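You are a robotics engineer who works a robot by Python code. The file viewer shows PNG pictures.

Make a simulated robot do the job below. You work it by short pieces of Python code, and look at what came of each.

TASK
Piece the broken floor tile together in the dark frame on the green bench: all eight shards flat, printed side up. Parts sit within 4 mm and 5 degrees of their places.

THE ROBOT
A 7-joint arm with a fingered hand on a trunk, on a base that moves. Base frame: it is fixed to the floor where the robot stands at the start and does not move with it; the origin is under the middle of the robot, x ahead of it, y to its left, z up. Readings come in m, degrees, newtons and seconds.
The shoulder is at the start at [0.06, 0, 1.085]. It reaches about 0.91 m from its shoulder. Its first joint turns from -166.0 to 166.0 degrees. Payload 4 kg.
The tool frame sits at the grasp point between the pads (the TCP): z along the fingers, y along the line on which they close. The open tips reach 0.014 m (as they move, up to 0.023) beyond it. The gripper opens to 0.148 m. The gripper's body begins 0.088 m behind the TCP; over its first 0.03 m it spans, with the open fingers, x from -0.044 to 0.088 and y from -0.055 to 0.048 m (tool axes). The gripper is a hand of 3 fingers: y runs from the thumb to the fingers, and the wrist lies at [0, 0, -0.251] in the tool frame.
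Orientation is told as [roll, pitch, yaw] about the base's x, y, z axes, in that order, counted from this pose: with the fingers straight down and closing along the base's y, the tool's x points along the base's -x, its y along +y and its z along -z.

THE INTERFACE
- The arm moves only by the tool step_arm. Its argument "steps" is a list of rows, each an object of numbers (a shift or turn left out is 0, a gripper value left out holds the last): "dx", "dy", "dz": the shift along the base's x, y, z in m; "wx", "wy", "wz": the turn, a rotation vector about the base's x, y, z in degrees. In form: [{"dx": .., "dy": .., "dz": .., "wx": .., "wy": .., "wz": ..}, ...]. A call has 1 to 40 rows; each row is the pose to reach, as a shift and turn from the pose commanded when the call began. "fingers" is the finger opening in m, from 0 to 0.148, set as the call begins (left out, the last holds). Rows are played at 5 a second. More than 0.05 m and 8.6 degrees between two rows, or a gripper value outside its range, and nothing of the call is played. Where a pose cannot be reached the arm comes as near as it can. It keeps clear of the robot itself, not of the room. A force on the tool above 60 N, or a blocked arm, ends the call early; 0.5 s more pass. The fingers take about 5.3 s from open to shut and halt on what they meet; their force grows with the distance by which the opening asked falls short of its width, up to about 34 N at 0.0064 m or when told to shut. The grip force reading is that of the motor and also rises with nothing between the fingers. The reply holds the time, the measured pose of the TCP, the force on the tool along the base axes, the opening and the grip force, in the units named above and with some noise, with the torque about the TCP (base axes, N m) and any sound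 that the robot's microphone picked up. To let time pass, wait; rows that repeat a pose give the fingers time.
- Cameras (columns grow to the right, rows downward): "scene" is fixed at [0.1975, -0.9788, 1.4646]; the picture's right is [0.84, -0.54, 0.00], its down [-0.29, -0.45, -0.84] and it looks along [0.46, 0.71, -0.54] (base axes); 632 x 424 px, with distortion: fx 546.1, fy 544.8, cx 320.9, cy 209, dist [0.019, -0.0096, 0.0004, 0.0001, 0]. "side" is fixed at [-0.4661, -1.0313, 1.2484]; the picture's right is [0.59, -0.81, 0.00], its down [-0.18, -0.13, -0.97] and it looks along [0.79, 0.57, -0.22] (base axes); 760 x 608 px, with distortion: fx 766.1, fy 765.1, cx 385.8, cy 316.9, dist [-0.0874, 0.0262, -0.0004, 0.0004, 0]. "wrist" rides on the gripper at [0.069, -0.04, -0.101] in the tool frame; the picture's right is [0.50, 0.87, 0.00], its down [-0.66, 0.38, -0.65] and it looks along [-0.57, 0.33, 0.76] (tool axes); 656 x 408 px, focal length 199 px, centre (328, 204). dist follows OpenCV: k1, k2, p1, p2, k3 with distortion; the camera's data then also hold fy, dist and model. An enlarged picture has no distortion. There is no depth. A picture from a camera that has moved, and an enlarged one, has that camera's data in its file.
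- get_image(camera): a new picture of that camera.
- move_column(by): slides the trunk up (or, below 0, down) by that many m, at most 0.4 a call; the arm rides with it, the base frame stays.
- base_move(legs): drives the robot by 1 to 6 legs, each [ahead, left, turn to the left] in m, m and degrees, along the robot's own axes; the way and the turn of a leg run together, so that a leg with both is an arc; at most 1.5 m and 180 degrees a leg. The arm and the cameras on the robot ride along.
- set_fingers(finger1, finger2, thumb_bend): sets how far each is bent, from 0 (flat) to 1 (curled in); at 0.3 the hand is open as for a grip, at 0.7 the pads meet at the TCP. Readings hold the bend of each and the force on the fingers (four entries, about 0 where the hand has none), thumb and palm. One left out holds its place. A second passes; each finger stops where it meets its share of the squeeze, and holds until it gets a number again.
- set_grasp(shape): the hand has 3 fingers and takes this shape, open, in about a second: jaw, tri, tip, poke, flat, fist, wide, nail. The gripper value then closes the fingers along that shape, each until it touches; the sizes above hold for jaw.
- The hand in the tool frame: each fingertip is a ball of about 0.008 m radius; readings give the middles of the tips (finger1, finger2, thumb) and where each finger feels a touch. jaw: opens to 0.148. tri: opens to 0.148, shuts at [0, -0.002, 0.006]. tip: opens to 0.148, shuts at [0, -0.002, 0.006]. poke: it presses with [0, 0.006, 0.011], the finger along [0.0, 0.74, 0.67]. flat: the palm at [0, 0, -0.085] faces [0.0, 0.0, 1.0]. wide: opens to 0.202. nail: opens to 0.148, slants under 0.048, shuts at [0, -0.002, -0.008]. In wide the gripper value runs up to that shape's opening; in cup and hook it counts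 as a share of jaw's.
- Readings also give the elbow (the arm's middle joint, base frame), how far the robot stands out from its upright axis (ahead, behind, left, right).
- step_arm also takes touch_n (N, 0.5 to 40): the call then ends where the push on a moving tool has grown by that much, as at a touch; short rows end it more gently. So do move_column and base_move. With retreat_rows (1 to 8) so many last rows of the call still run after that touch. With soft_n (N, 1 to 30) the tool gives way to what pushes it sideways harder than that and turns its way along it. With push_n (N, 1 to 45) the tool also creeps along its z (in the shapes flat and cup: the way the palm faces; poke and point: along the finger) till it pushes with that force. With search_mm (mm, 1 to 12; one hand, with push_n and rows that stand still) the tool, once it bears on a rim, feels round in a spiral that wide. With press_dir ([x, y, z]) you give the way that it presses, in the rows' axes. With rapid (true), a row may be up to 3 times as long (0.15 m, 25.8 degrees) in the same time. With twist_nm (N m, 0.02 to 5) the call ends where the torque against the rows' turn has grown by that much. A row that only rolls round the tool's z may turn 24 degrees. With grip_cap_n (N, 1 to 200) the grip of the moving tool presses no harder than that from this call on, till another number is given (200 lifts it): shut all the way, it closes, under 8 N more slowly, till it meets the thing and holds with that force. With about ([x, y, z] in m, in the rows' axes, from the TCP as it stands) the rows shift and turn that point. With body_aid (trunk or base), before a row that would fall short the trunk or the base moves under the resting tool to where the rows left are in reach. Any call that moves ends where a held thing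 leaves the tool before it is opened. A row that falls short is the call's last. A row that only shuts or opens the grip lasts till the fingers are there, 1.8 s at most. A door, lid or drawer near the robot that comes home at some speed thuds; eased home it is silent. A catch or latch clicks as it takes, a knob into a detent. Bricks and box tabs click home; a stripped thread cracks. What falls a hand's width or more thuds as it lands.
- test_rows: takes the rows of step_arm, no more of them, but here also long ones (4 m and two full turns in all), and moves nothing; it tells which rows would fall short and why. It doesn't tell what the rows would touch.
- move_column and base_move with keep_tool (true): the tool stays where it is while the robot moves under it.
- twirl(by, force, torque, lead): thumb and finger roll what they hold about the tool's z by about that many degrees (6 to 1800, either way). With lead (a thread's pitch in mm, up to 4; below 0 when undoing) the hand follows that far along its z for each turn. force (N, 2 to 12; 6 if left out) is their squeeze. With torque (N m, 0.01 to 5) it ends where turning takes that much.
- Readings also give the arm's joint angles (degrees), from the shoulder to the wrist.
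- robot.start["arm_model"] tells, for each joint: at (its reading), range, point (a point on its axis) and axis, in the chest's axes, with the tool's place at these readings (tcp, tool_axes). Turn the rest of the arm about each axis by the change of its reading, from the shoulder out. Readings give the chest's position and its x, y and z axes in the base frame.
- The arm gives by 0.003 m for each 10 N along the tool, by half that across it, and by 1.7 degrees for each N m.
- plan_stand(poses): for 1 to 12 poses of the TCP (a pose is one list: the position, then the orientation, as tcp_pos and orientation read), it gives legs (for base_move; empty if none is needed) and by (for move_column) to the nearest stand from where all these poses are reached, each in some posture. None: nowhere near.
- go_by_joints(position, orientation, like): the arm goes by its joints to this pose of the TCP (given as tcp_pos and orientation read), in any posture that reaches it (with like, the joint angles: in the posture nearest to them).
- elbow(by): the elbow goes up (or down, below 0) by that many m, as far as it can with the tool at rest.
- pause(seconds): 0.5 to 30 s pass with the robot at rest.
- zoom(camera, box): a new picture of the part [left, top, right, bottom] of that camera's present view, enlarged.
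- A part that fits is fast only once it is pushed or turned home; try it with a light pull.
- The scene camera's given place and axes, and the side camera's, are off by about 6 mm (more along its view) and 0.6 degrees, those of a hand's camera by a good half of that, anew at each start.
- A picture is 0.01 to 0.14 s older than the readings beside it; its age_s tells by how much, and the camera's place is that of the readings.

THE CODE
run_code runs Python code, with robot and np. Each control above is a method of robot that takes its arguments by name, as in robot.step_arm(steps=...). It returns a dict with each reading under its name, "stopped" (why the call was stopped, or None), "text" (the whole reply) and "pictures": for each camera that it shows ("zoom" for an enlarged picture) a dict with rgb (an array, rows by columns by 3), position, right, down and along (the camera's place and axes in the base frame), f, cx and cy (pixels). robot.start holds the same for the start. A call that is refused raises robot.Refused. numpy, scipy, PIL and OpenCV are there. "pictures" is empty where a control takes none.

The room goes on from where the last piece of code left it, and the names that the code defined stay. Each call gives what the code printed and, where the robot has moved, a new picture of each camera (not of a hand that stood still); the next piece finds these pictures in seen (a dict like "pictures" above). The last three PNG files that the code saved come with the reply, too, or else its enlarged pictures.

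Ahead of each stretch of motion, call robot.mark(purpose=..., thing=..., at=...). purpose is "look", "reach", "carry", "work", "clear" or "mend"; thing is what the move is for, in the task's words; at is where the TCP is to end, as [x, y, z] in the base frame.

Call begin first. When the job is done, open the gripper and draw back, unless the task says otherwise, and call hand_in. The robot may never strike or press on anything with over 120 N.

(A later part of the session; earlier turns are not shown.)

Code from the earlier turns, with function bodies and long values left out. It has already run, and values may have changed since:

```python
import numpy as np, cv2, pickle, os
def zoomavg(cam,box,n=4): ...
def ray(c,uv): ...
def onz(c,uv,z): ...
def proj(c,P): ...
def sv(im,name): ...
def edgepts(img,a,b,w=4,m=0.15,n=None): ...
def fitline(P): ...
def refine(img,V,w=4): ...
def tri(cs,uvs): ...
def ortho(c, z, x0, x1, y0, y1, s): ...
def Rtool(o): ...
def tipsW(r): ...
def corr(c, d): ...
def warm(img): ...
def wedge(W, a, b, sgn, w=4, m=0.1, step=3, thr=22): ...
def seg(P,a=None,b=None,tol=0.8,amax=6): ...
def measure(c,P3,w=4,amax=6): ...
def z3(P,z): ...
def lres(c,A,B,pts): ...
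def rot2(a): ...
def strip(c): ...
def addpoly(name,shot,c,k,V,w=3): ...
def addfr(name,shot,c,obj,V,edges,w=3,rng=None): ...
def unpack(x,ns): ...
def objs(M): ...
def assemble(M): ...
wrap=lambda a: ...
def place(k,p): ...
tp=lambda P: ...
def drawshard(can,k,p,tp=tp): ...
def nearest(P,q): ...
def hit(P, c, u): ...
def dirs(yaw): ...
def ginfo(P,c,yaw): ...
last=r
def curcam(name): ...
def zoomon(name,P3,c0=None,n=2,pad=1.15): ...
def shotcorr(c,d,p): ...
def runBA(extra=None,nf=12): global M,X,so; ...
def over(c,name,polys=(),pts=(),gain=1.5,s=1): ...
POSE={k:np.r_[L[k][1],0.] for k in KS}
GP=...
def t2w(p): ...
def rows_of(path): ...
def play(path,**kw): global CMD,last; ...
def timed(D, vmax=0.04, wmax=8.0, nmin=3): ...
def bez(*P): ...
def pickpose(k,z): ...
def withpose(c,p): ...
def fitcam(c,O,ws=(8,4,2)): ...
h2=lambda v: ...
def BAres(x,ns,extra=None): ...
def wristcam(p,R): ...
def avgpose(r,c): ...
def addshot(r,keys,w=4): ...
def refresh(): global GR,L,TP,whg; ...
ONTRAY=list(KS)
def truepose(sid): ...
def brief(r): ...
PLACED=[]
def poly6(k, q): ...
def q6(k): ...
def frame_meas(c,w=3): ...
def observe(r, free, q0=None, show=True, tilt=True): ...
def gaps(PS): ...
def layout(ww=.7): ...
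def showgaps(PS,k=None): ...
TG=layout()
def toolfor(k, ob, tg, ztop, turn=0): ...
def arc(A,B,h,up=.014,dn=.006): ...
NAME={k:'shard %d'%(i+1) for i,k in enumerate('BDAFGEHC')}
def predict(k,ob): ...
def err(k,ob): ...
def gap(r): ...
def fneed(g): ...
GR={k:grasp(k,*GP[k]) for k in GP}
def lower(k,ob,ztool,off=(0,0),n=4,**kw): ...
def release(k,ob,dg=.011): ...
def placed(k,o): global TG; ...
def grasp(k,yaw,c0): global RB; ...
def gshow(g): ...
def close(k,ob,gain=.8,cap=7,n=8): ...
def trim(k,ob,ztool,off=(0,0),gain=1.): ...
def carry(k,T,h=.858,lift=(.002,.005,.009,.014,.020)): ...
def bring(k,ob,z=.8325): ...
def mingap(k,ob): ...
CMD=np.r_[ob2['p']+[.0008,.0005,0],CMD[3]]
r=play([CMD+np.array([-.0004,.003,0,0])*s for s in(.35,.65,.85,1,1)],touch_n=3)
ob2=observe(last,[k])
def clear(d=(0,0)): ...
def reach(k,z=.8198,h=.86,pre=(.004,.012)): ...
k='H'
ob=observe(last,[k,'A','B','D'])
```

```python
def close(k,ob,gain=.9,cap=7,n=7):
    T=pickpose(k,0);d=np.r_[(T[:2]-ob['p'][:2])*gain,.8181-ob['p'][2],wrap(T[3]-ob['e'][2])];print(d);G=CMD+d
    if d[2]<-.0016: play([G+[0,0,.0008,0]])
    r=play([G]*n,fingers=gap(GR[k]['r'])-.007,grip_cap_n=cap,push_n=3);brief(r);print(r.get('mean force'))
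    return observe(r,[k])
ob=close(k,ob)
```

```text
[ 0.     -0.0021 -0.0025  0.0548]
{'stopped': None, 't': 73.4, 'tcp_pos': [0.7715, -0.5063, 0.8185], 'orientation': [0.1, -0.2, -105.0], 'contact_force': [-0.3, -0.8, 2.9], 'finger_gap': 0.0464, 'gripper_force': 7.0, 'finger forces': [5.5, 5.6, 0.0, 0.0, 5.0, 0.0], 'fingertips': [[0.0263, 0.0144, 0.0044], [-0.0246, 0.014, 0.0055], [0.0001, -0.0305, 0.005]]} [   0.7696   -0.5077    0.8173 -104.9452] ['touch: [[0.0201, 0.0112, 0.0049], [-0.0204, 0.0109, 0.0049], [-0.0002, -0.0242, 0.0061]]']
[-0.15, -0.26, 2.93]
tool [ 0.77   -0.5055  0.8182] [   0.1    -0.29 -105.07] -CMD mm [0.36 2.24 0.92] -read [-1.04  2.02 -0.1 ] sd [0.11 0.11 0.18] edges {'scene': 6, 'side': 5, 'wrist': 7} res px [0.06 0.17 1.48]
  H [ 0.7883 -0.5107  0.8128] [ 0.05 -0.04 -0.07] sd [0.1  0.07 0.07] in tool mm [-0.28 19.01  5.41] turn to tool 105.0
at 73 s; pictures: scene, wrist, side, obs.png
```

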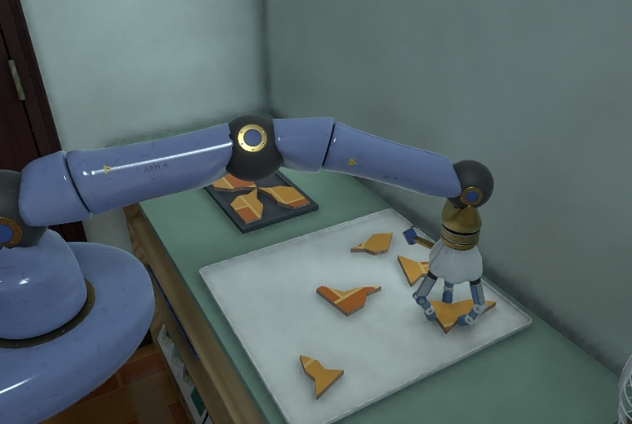

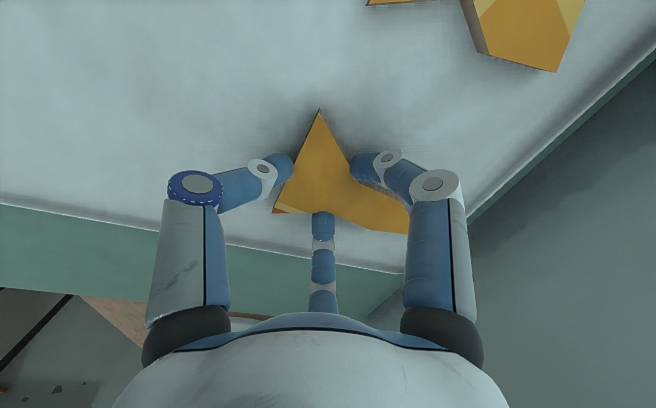

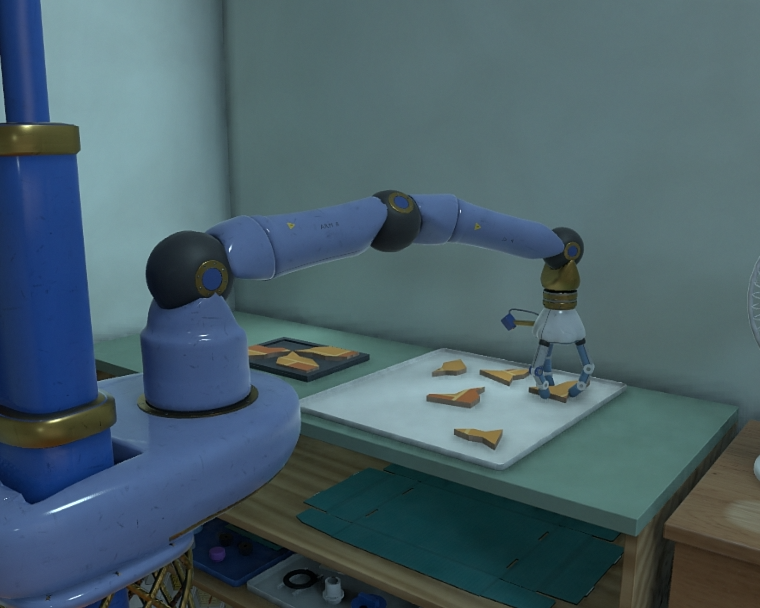

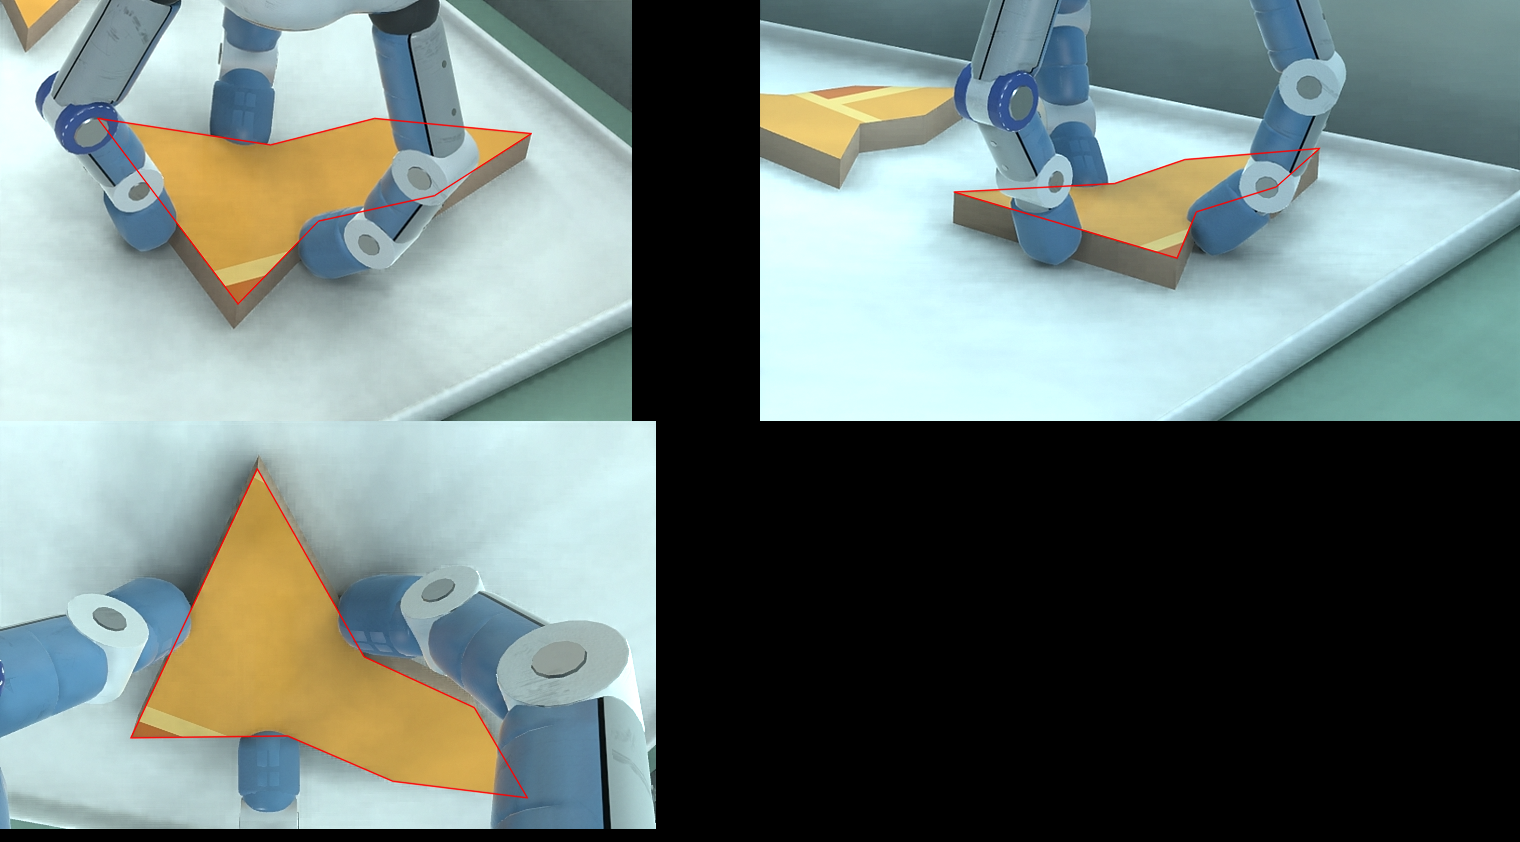

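```python
ob=bring(k,ob,.8365)
```

```text
[ 0.6763 -0.0459  0.841  -3.366 ]
25 every row is in reach
{'stopped': None, 't': 78.7, 'tcp_pos': [0.6782, -0.0448, 0.8406], 'orientation': [0.2, 0.0, -3.5], 'contact_force': [-0.4, -0.2, -1.0], 'finger_gap': 0.0458, 'gripper_force': 6.8, 'finger forces': [4.8, 4.8, 0.0, 0.0, 4.5, 0.1], 'fingertips': [[0.0267, 0.0144, 0.0066], [-0.0247, 0.0154, 0.0052], [0.0004, -0.0292, 0.0051]]} [ 0.6763 -0.0459  0.841  -3.366 ] ['touch: [[0.021, 0.0121, 0.0062], [-0.0199, 0.0115, 0.0045], [0.0005, -0.0246, 0.0047]]']
tool [ 0.6771 -0.0465  0.8406] [ 0.07  0.08 -3.48] -CMD mm [ 0.86 -0.59 -0.35] -read [-1.28 -0.51  0.15] sd [0.06 0.04 0.08] edges {'scene': 5, 'side': 6, 'wrist': 21} res px [0.13 0.43 0.86]
  H [ 0.6782 -0.0271  0.8342] [ -0.97  -0.72 101.92] sd [0.07 0.07 0.05] in tool mm [ 0.06 19.47  6.39] turn to tool 105.4
  off target mm [0.91 0.29] deg 0.41
{'Hw0': (1.12, 1.39), 'DH': (1.23, 2.59), 'HB': (0.15, 0.86)}
at 79 s; pictures: scene, wrist, side, obs.png
```

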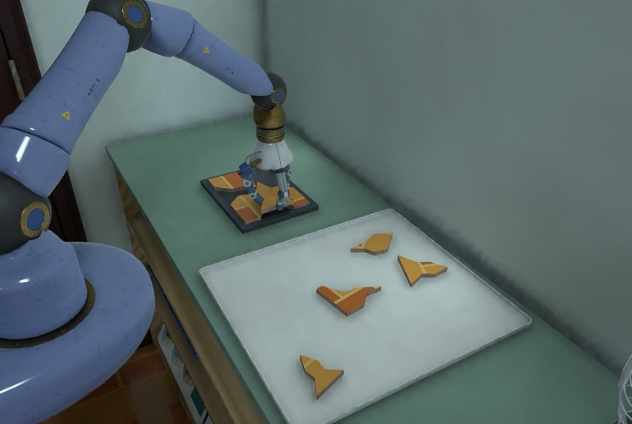

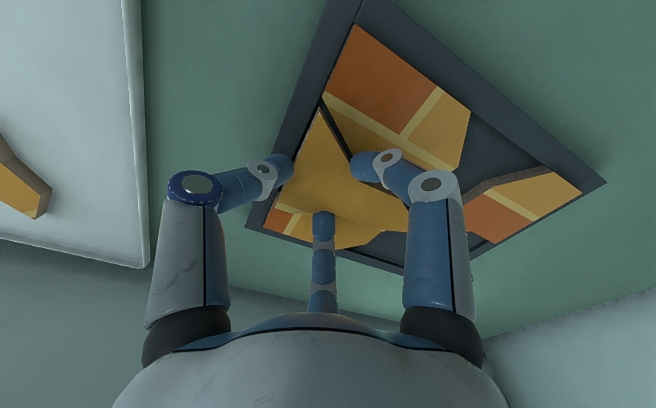

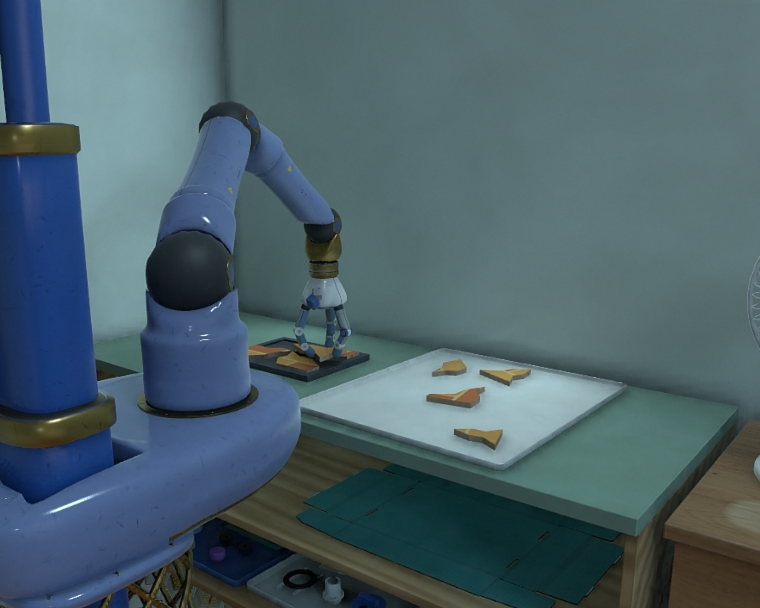

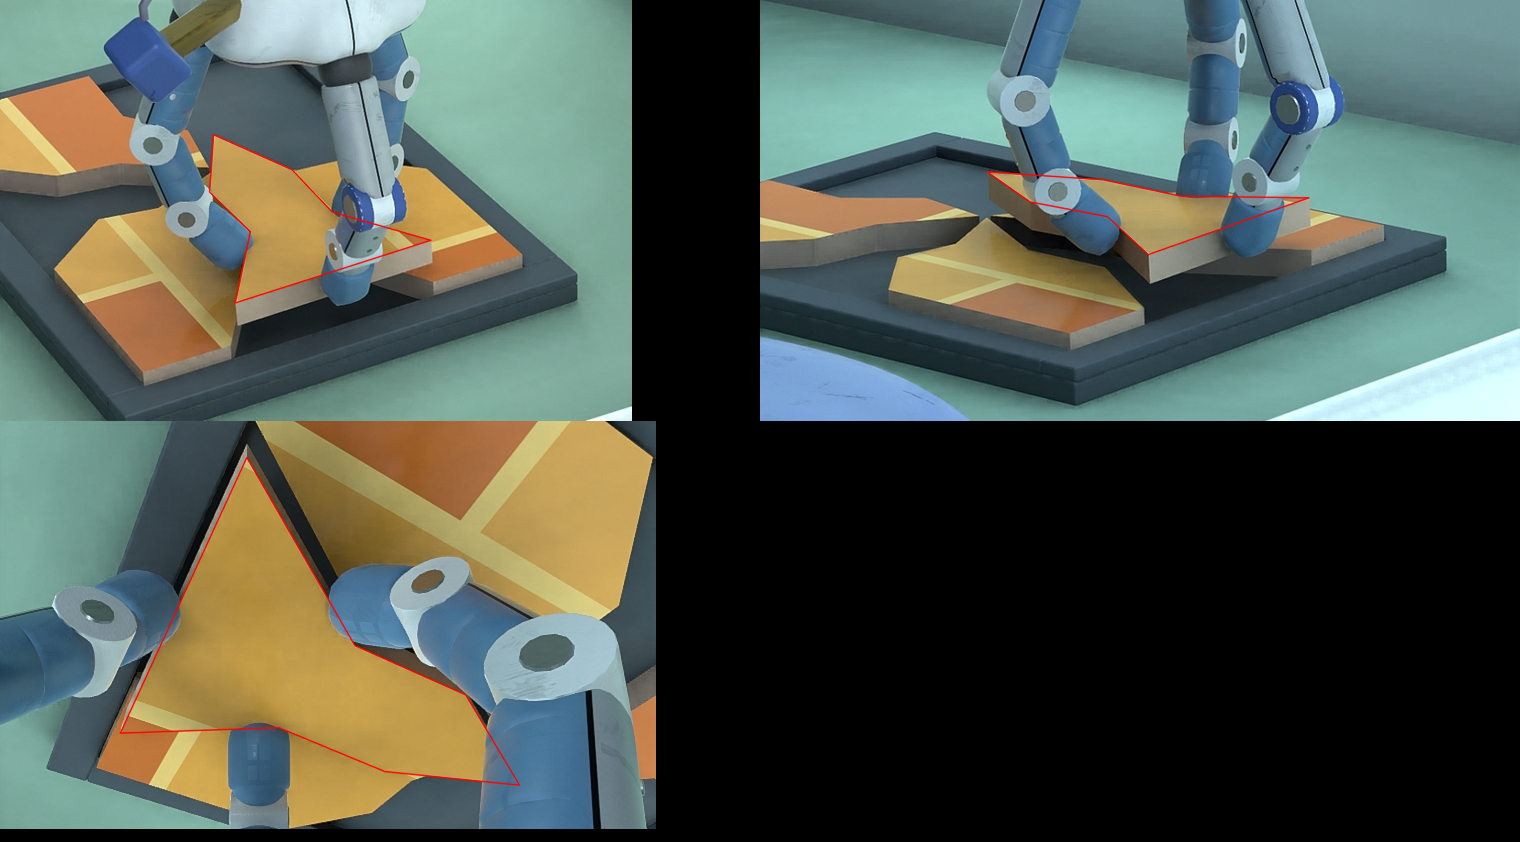

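```python
def under(q):
    q=q.copy();q[0]+=-.01*q[4];q[1]+=.01*q[3];return q
def toolfor(k,ob,tg,ztop,turn=0):
    q=under(ob['q'][k]);da=turn+wrap(np.degrees(tg[2]-q[5])-turn);p=tg[:2]+rot2(np.radians(da))@(ob['p'][:2]-q[:2])
    return ob['cmd']+np.r_[p-ob['p'][:2],ztop-q[2],da]
def err(k,ob):
    q=under(ob['q'][k]);print('  off target mm',((q[:2]-TG[k][:2])*1000).round(2),'deg',round(wrap(np.degrees(q[5]-TG[k][2])),2),'corner z',(poly6(k,ob['q'][k])[:,2]*1000).round(1));showgaps({**{j:POSE[j] for j in PLACED},k:q[[0,1,5]]},k)
def mingap(k,ob): return min(g.min() for n,g in gaps({**{j:POSE[j] for j in PLACED},k:under(ob['q'][k])[[0,1,5]]}).items() if k in n)
lower(k,ob,.8362,n=3)
ob=observe(last,[k],predict(k,ob));err(k,ob)
```

```text
{'stopped': None, 't': 79.6, 'tcp_pos': [0.6755, -0.0462, 0.8383], 'orientation': [0.1, 0.1, -3.9], 'contact_force': [0.3, -0.2, -1.4], 'finger_gap': 0.0458, 'gripper_force': 7.1, 'finger forces': [4.9, 4.8, 0.0, 0.0, 4.5, 0.0], 'fingertips': [[0.0267, 0.0144, 0.0066], [-0.0247, 0.0154, 0.0052], [0.0004, -0.0292, 0.0051]]} [ 0.6751 -0.046   0.8365 -3.7791] ['touch: [[0.0205, 0.0108, 0.0056], [-0.0202, 0.012, 0.0054], [0.0003, -0.0245, 0.0049]]']
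tool [ 0.675  -0.0461  0.8366] [ 0.03  0.07 -3.99] -CMD mm [-0.1  -0.04  0.05] -read [-1.27  0.67 -0.63] sd [0.05 0.04 0.08] edges {'scene': 5, 'side': 6, 'wrist': 23} res px [0.11 0.4  0.98]
  H [ 0.6763 -0.0266  0.8302] [ -1.03  -0.7  101.41] sd [0.06 0.07 0.05] in tool mm [ 0.08 19.48  6.4 ] turn to tool 105.4
  off target mm [-0.94  0.55] deg -0.09 corner z [830.4 830.  829.4 828.9 829.8 830.5 831.4]
{'Hw0': (1.26, 1.72), 'DH': (0.12, 0.74), 'HB': (1.91, 2.3)}
at 80 s; pictures: scene, wrist, side, obs.png
```

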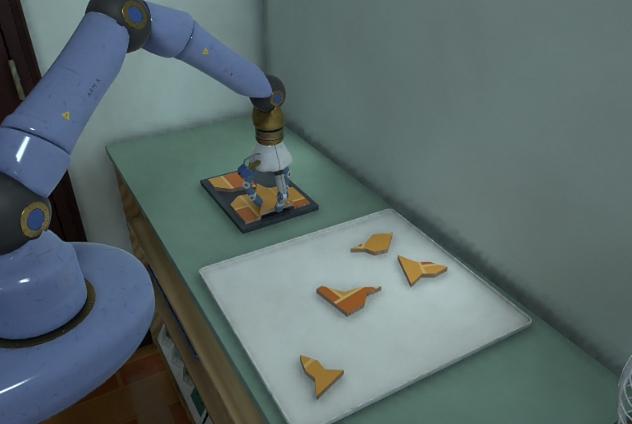

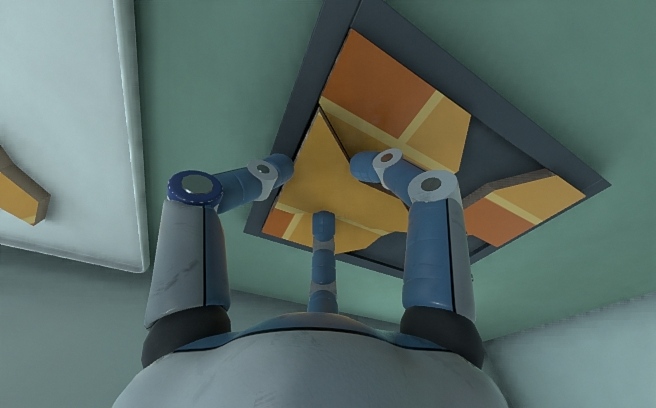

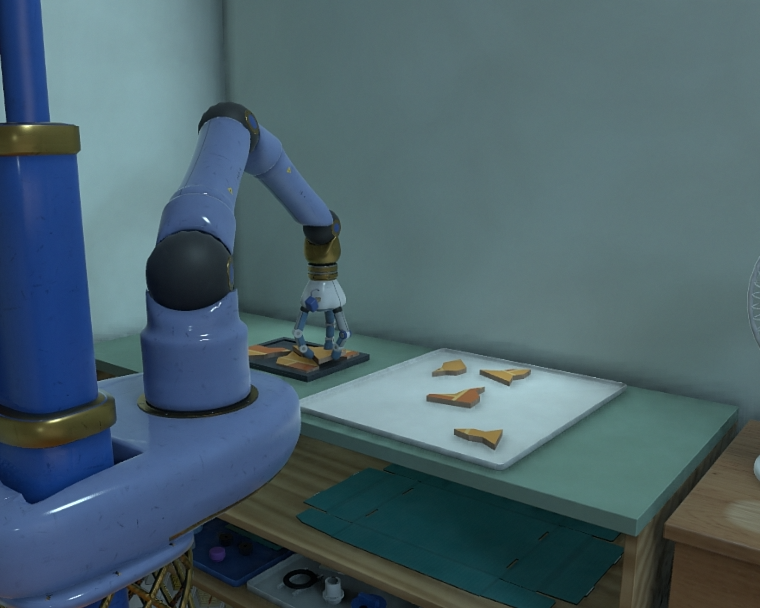

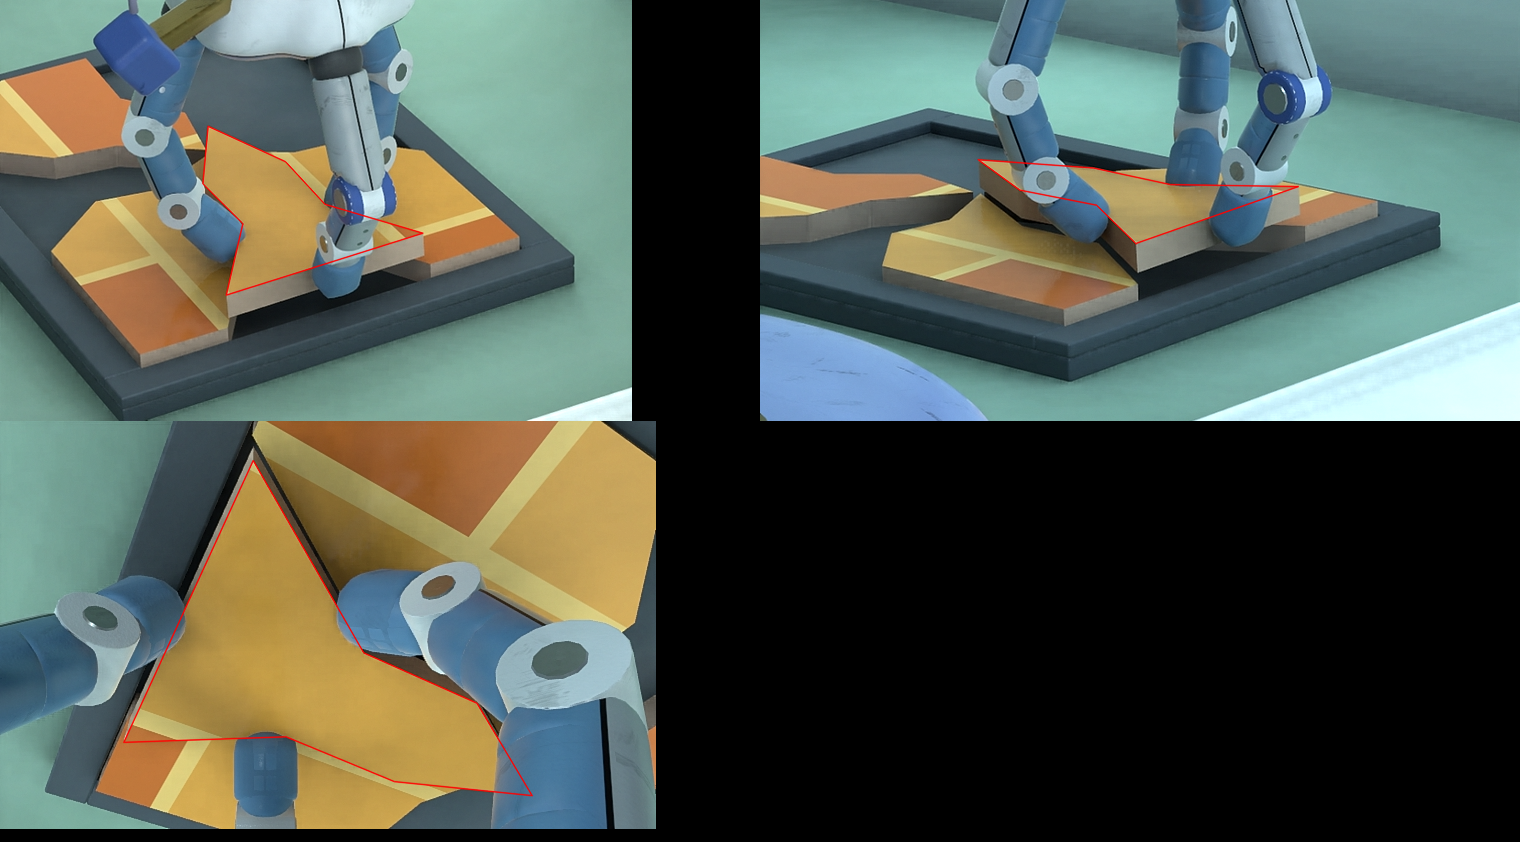

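```python
lower(k,ob,.8337,(-.0004,.00025),n=3)
ob=observe(last,[k],predict(k,ob));err(k,ob)
```

```text
{'stopped': None, 't': 80.5, 'tcp_pos': [0.6786, -0.0451, 0.8332], 'orientation': [0.1, 0.1, -3.9], 'contact_force': [0.7, 0.2, -0.1], 'finger_gap': 0.0468, 'gripper_force': 6.6, 'finger forces': [5.5, 5.5, 0.1, 0.0, 4.7, 0.1], 'fingertips': [[0.0248, 0.0145, 0.0053], [-0.0253, 0.0142, 0.0049], [0.0004, -0.0292, 0.0051]]} [ 0.6757 -0.0463  0.8337 -3.6841] ['touch: [[0.0207, 0.0123, 0.0056], [-0.0204, 0.0114, 0.0047], [0.0, -0.024, 0.0053]]']
tool [ 0.6758 -0.046   0.8335] [ 0.04  0.09 -3.97] -CMD mm [ 0.15  0.37 -0.16] -read [-1.61 -0.32  0.64] sd [0.05 0.04 0.08] edges {'scene': 5, 'side': 4, 'wrist': 23} res px [0.12 0.32 0.56]
  H [ 0.6775 -0.0266  0.8276] [ -0.25   0.35 100.88] sd [0.06 0.07 0.06] in tool mm [-0.4  19.37  5.93] turn to tool 104.85
  off target mm [0.15 0.65] deg -0.63 corner z [828.  827.7 827.5 827.2 827.3 827.5 827.5]
{'Hw0': (1.03, 2.26), 'DH': (0.61, 2.18), 'HB': (0.17, 1.69)}
at 81 s; pictures: scene, wrist, side, obs.png
```

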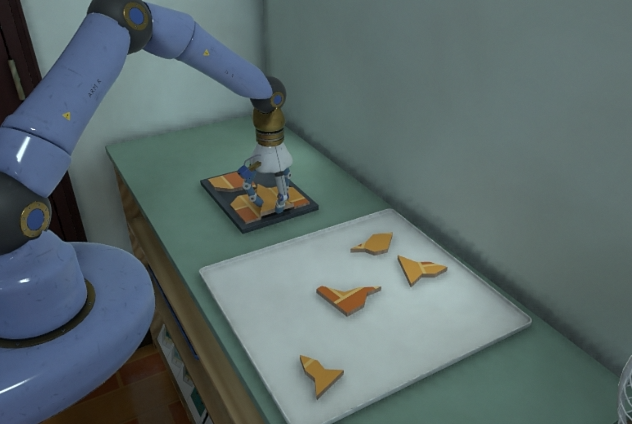

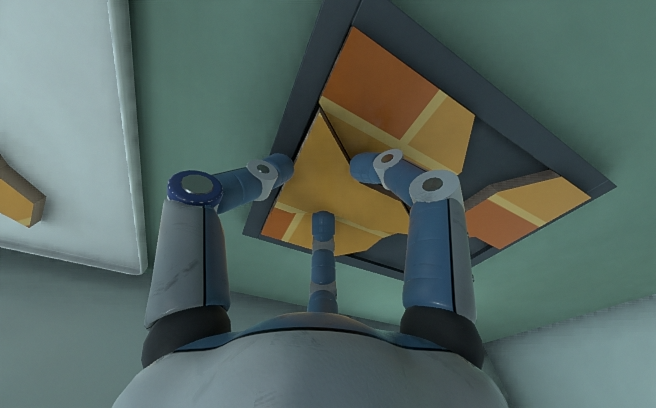

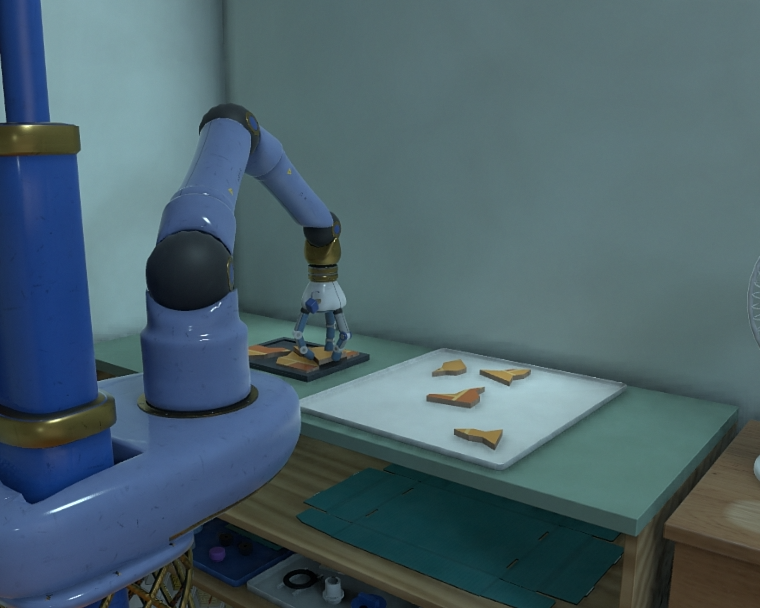

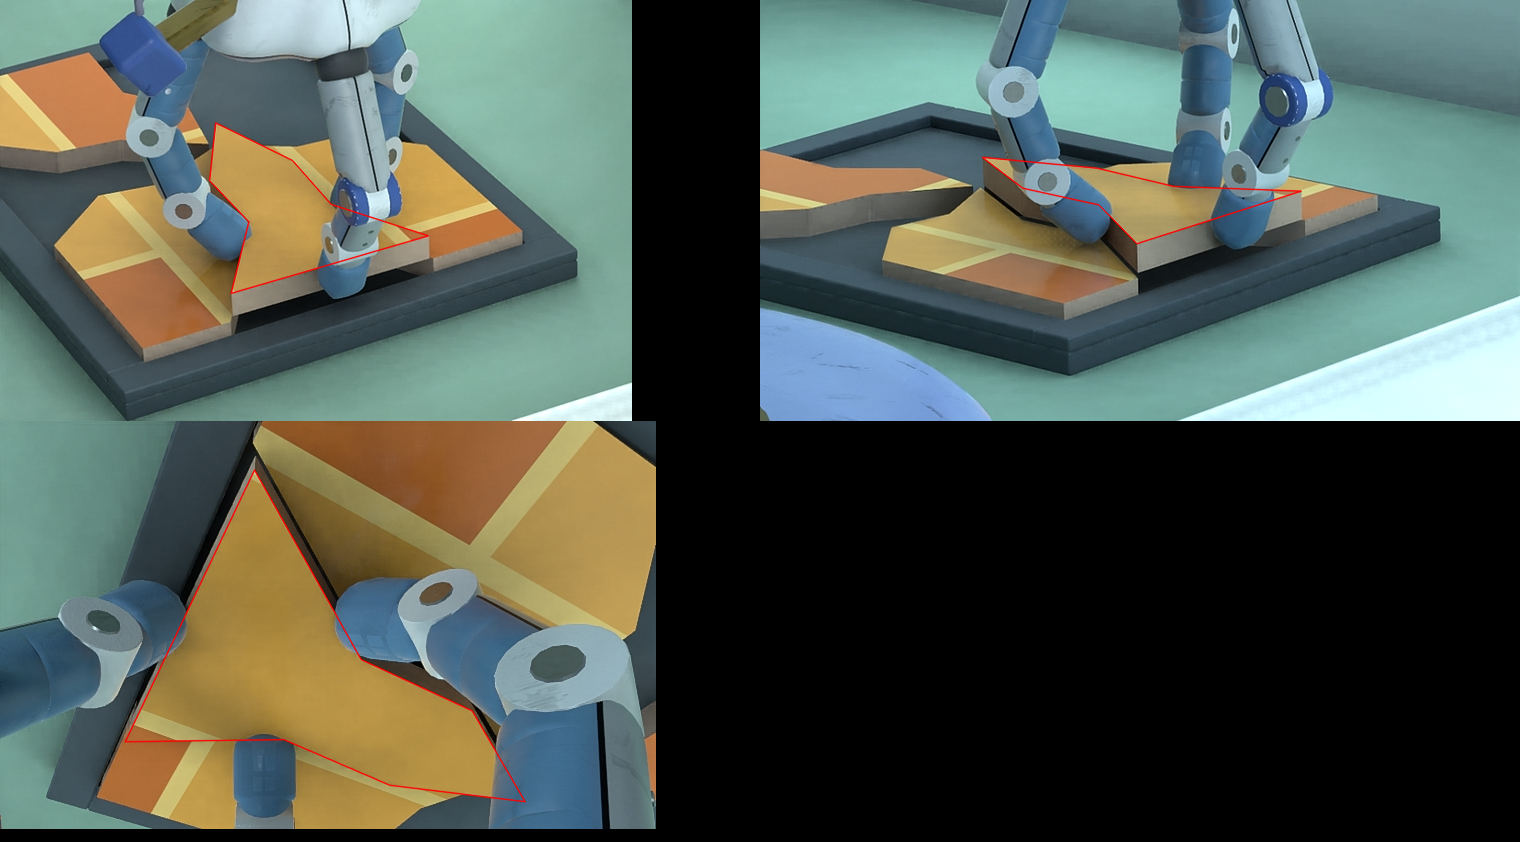

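```python
ob=trim(k,ob,.8331)
```

```text
trim [ 0.06   -0.6709 -0.395   0.6313]
{'stopped': None, 't': 81.2, 'tcp_pos': [0.6782, -0.0455, 0.8329], 'orientation': [0.1, 0.1, -3.2], 'contact_force': [0.5, -0.2, -1.1], 'finger_gap': 0.0468, 'gripper_force': 7.1, 'finger forces': [5.5, 5.6, 0.0, 0.0, 4.7, 0.0], 'fingertips': [[0.0248, 0.0145, 0.0053], [-0.0253, 0.0142, 0.0049], [0.0004, -0.0292, 0.0051]]} [ 0.6757 -0.047   0.8333 -3.0528] ['touch: [[0.0199, 0.0117, 0.0056], [-0.0216, 0.0118, 0.0051], [-0.0006, -0.0248, 0.0055]]']
tool [ 0.6753 -0.0464  0.8332] [ 0.    0.09 -3.17] -CMD mm [-0.39  0.63 -0.05] -read [-1.42 -0.12  0.49] sd [0.05 0.04 0.08] edges {'scene': 5, 'side': 4, 'wrist': 23} res px [0.12 0.34 0.58]
  H [ 0.6767 -0.0271  0.8274] [ -0.27   0.38 101.68] sd [0.06 0.07 0.06] in tool mm [-0.34 19.34  5.76] turn to tool 104.85
  off target mm [-0.67  0.22] deg 0.17 corner z [827.9 827.5 827.4 827.  827.1 827.3 827.4]
{'Hw0': (1.12, 1.2), 'DH': (0.2, 1.02), 'HB': (1.76, 2.14)}
at 81 s; pictures: scene, wrist, side, obs.png
```

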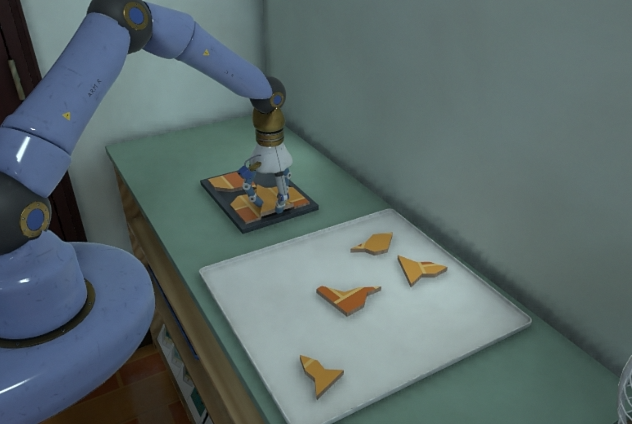

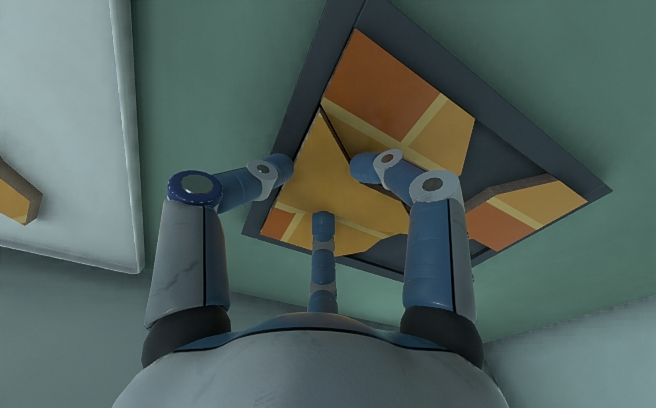

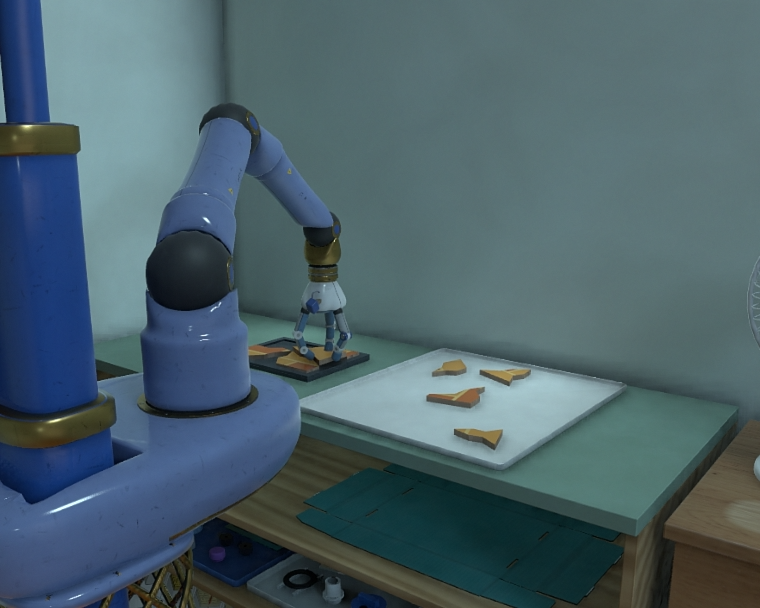

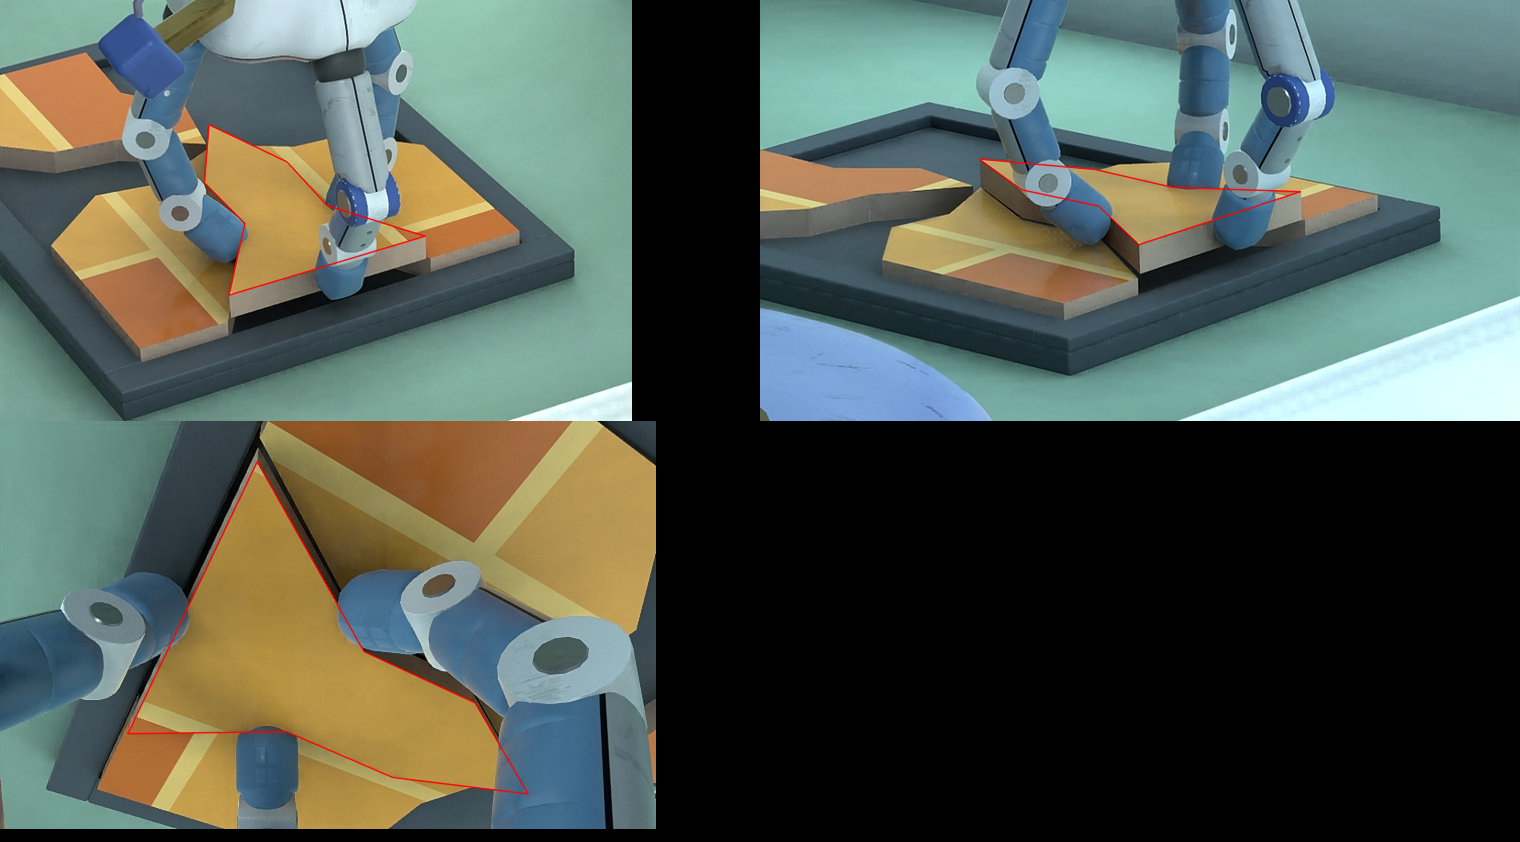

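```python
T=CMD+[.00065,-.0002,-.0005,0];r=play([T,T]);brief(r)
ob=observe(r,[k,'B','D'],predict(k,ob));err(k,ob)
showgaps({j:under(q)[[0,1,5]] if j==k else q[[0,1,5]] for j,q in ob['q'].items()},k)
```

```text
{'stopped': None, 't': 81.7, 'tcp_pos': [0.6778, -0.0448, 0.8324], 'orientation': [0.1, 0.1, -3.2], 'contact_force': [-0.6, -0.7, -1.0], 'finger_gap': 0.0468, 'gripper_force': 7.1, 'finger forces': [5.5, 5.5, 0.0, 0.0, 4.7, 0.1], 'fingertips': [[0.0248, 0.0145, 0.0053], [-0.0253, 0.0142, 0.0049], [0.0004, -0.0292, 0.0051]]} [ 0.6764 -0.0472  0.8328 -3.0528] ['touch: [[0.0201, 0.0126, 0.0052], [-0.0205, 0.0123, 0.0051], [0.0006, -0.0242, 0.0049]]']
tool [ 0.6764 -0.0465  0.8325] [-0.01  0.01 -3.13] -CMD mm [ 0.03  0.72 -0.28] -read [-1.5  -0.75 -0.1 ] sd [0.08 0.1  0.11] edges {'scene': 16, 'side': 16, 'wrist': 23} res px [0.09 0.25 0.46]
  H [ 0.6778 -0.0272  0.8266] [ -0.28   0.43 101.71] sd [0.08 0.1  0.07] in tool mm [-0.34 19.35  5.83] turn to tool 104.84
  B [ 0.7263 -0.0167  0.8167] [   0.06   -0.08 -183.43] sd [0.12 0.13 0.08] in tool mm [-48.23  32.47  15.77] turn to tool 179.71
  D [ 0.6298 -0.011   0.8168] [ -0.02  -0.04 175.88] sd [0.08 0.09 0.05] in tool mm [48.5  32.84 15.69] turn to tool 179.01
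  off target mm [0.39 0.12] deg 0.2 corner z [827.2 826.8 826.6 826.2 826.3 826.5 826.6]
{'Hw0': (1.06, 1.1), 'DH': (1.13, 2.08), 'HB': (0.86, 1.13)}
{'Hw0': (1.06, 1.1), 'DH': (1.24, 2.05), 'HB': (1.11, 1.45)}
at 82 s; pictures: scene, wrist, side, obs.png
```

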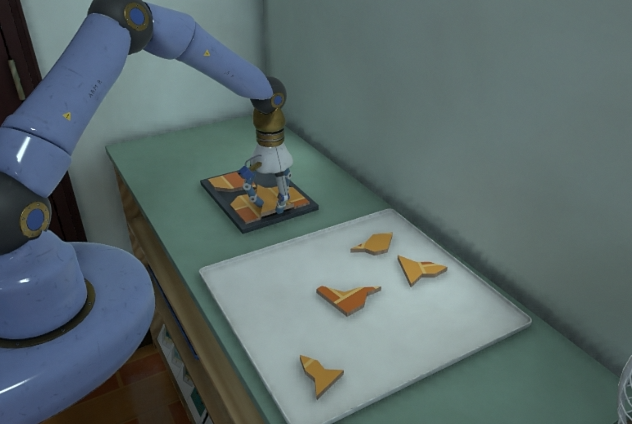

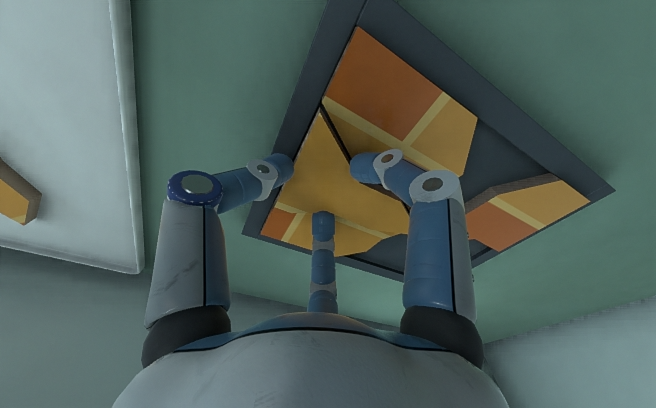

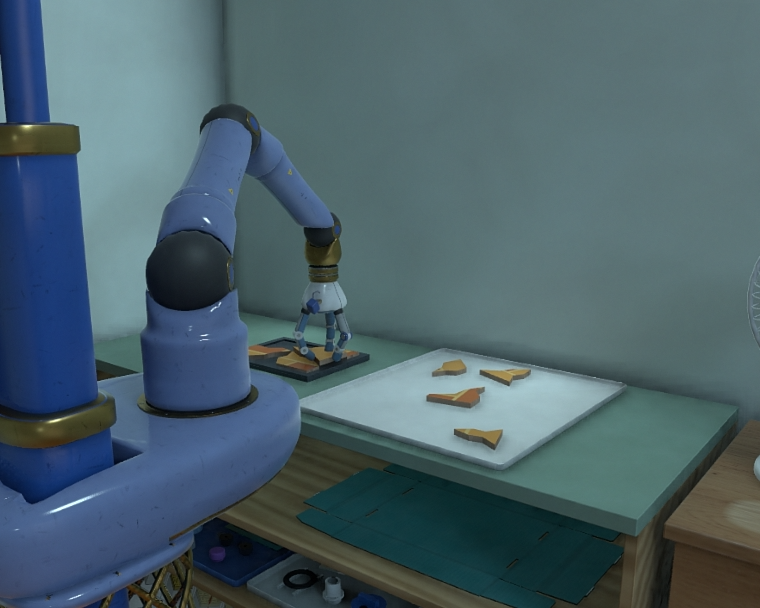

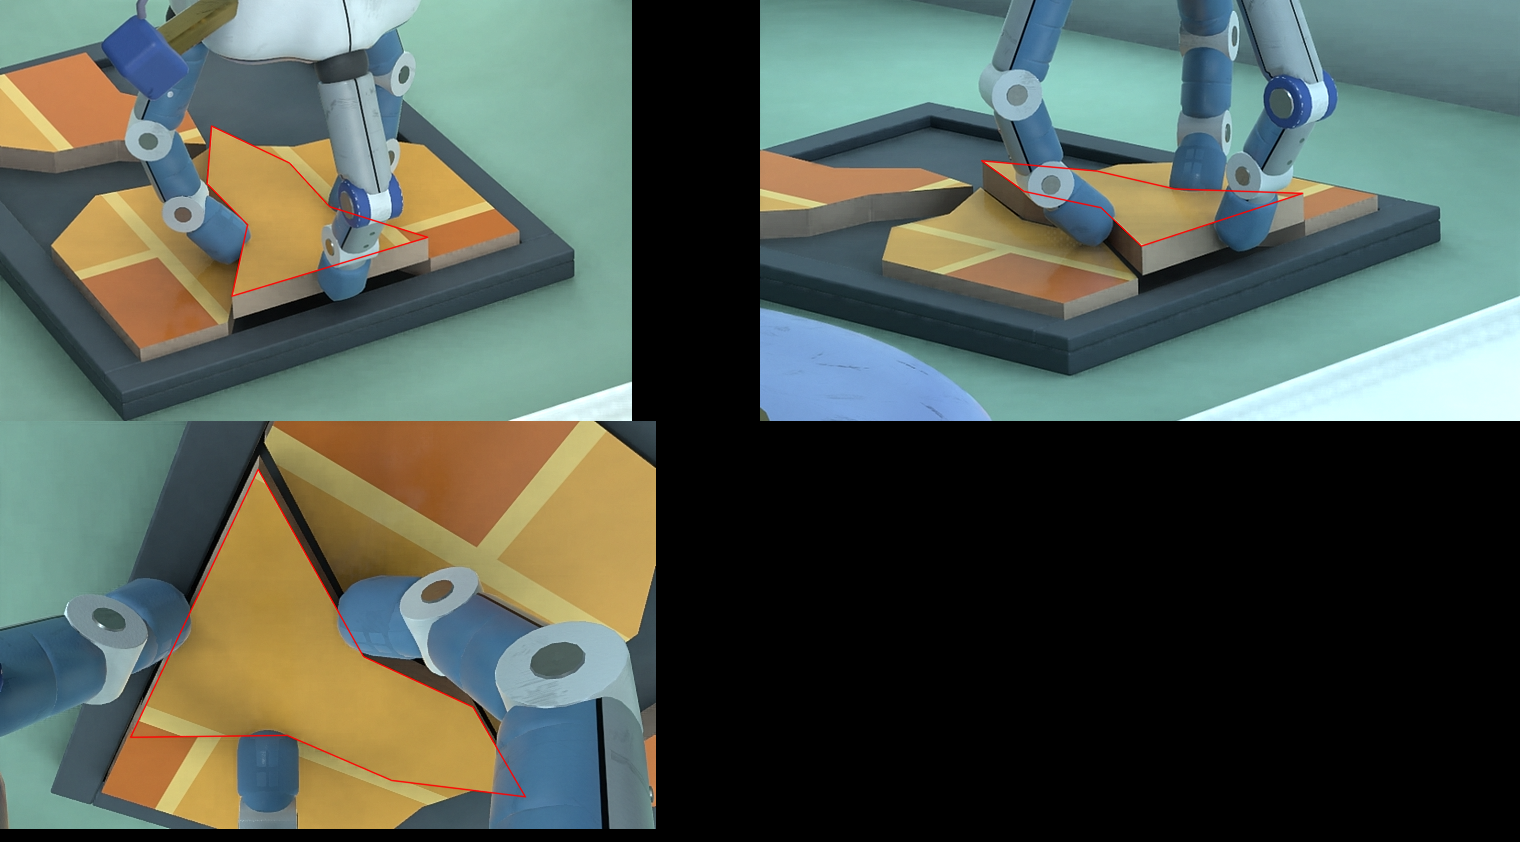

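```python
for j in 'BD': POSE[j]=(POSE[j]+ob['q'][j][[0,1,5]])/2
ob2=release(k,ob,.009)
```

```text
{'stopped': None, 't': 82.9, 'tcp_pos': [0.6776, -0.0449, 0.8328], 'orientation': [0.1, 0.1, -3.2], 'contact_force': [0.1, 1.4, -0.4], 'finger_gap': 0.0567, 'gripper_force': 0.1, 'finger forces': [0.0, 0.0, 0.0, 0.0, 0.0, 0.0], 'fingertips': [[0.0311, 0.0176, 0.0067], [-0.0311, 0.0175, 0.0054], [0.0003, -0.0354, 0.0052]]} [ 0.6764 -0.0472  0.8328 -3.0528] []
tool [ 0.6763 -0.0467  0.8329] [ 0.01  0.04 -3.15] -CMD mm [-0.03  0.53  0.15] -read [-1.37 -0.85 -0.03] sd [0.04 0.04 0.06] edges {'scene': 6, 'side': 4, 'wrist': 29} res px [0.11 0.42 0.7 ]
  H [ 0.6776 -0.0277  0.8168] [  0.03   0.07 102.14] sd [0.05 0.06 0.06] in tool mm [-0.19 19.   16.14] turn to tool 105.29
  off target mm [ 0.23 -0.35] deg 0.63 corner z [816.8 816.8 816.8 816.8 816.8 816.7 816.7]
{'Hw0': (0.3, 0.88), 'DH': (0.73, 2.55), 'HB': (1.0, 2.13)}
  moved mm [-0.23 -0.52 -9.88] 0.43
at 83 s; pictures: scene, wrist, side, obs.png
```

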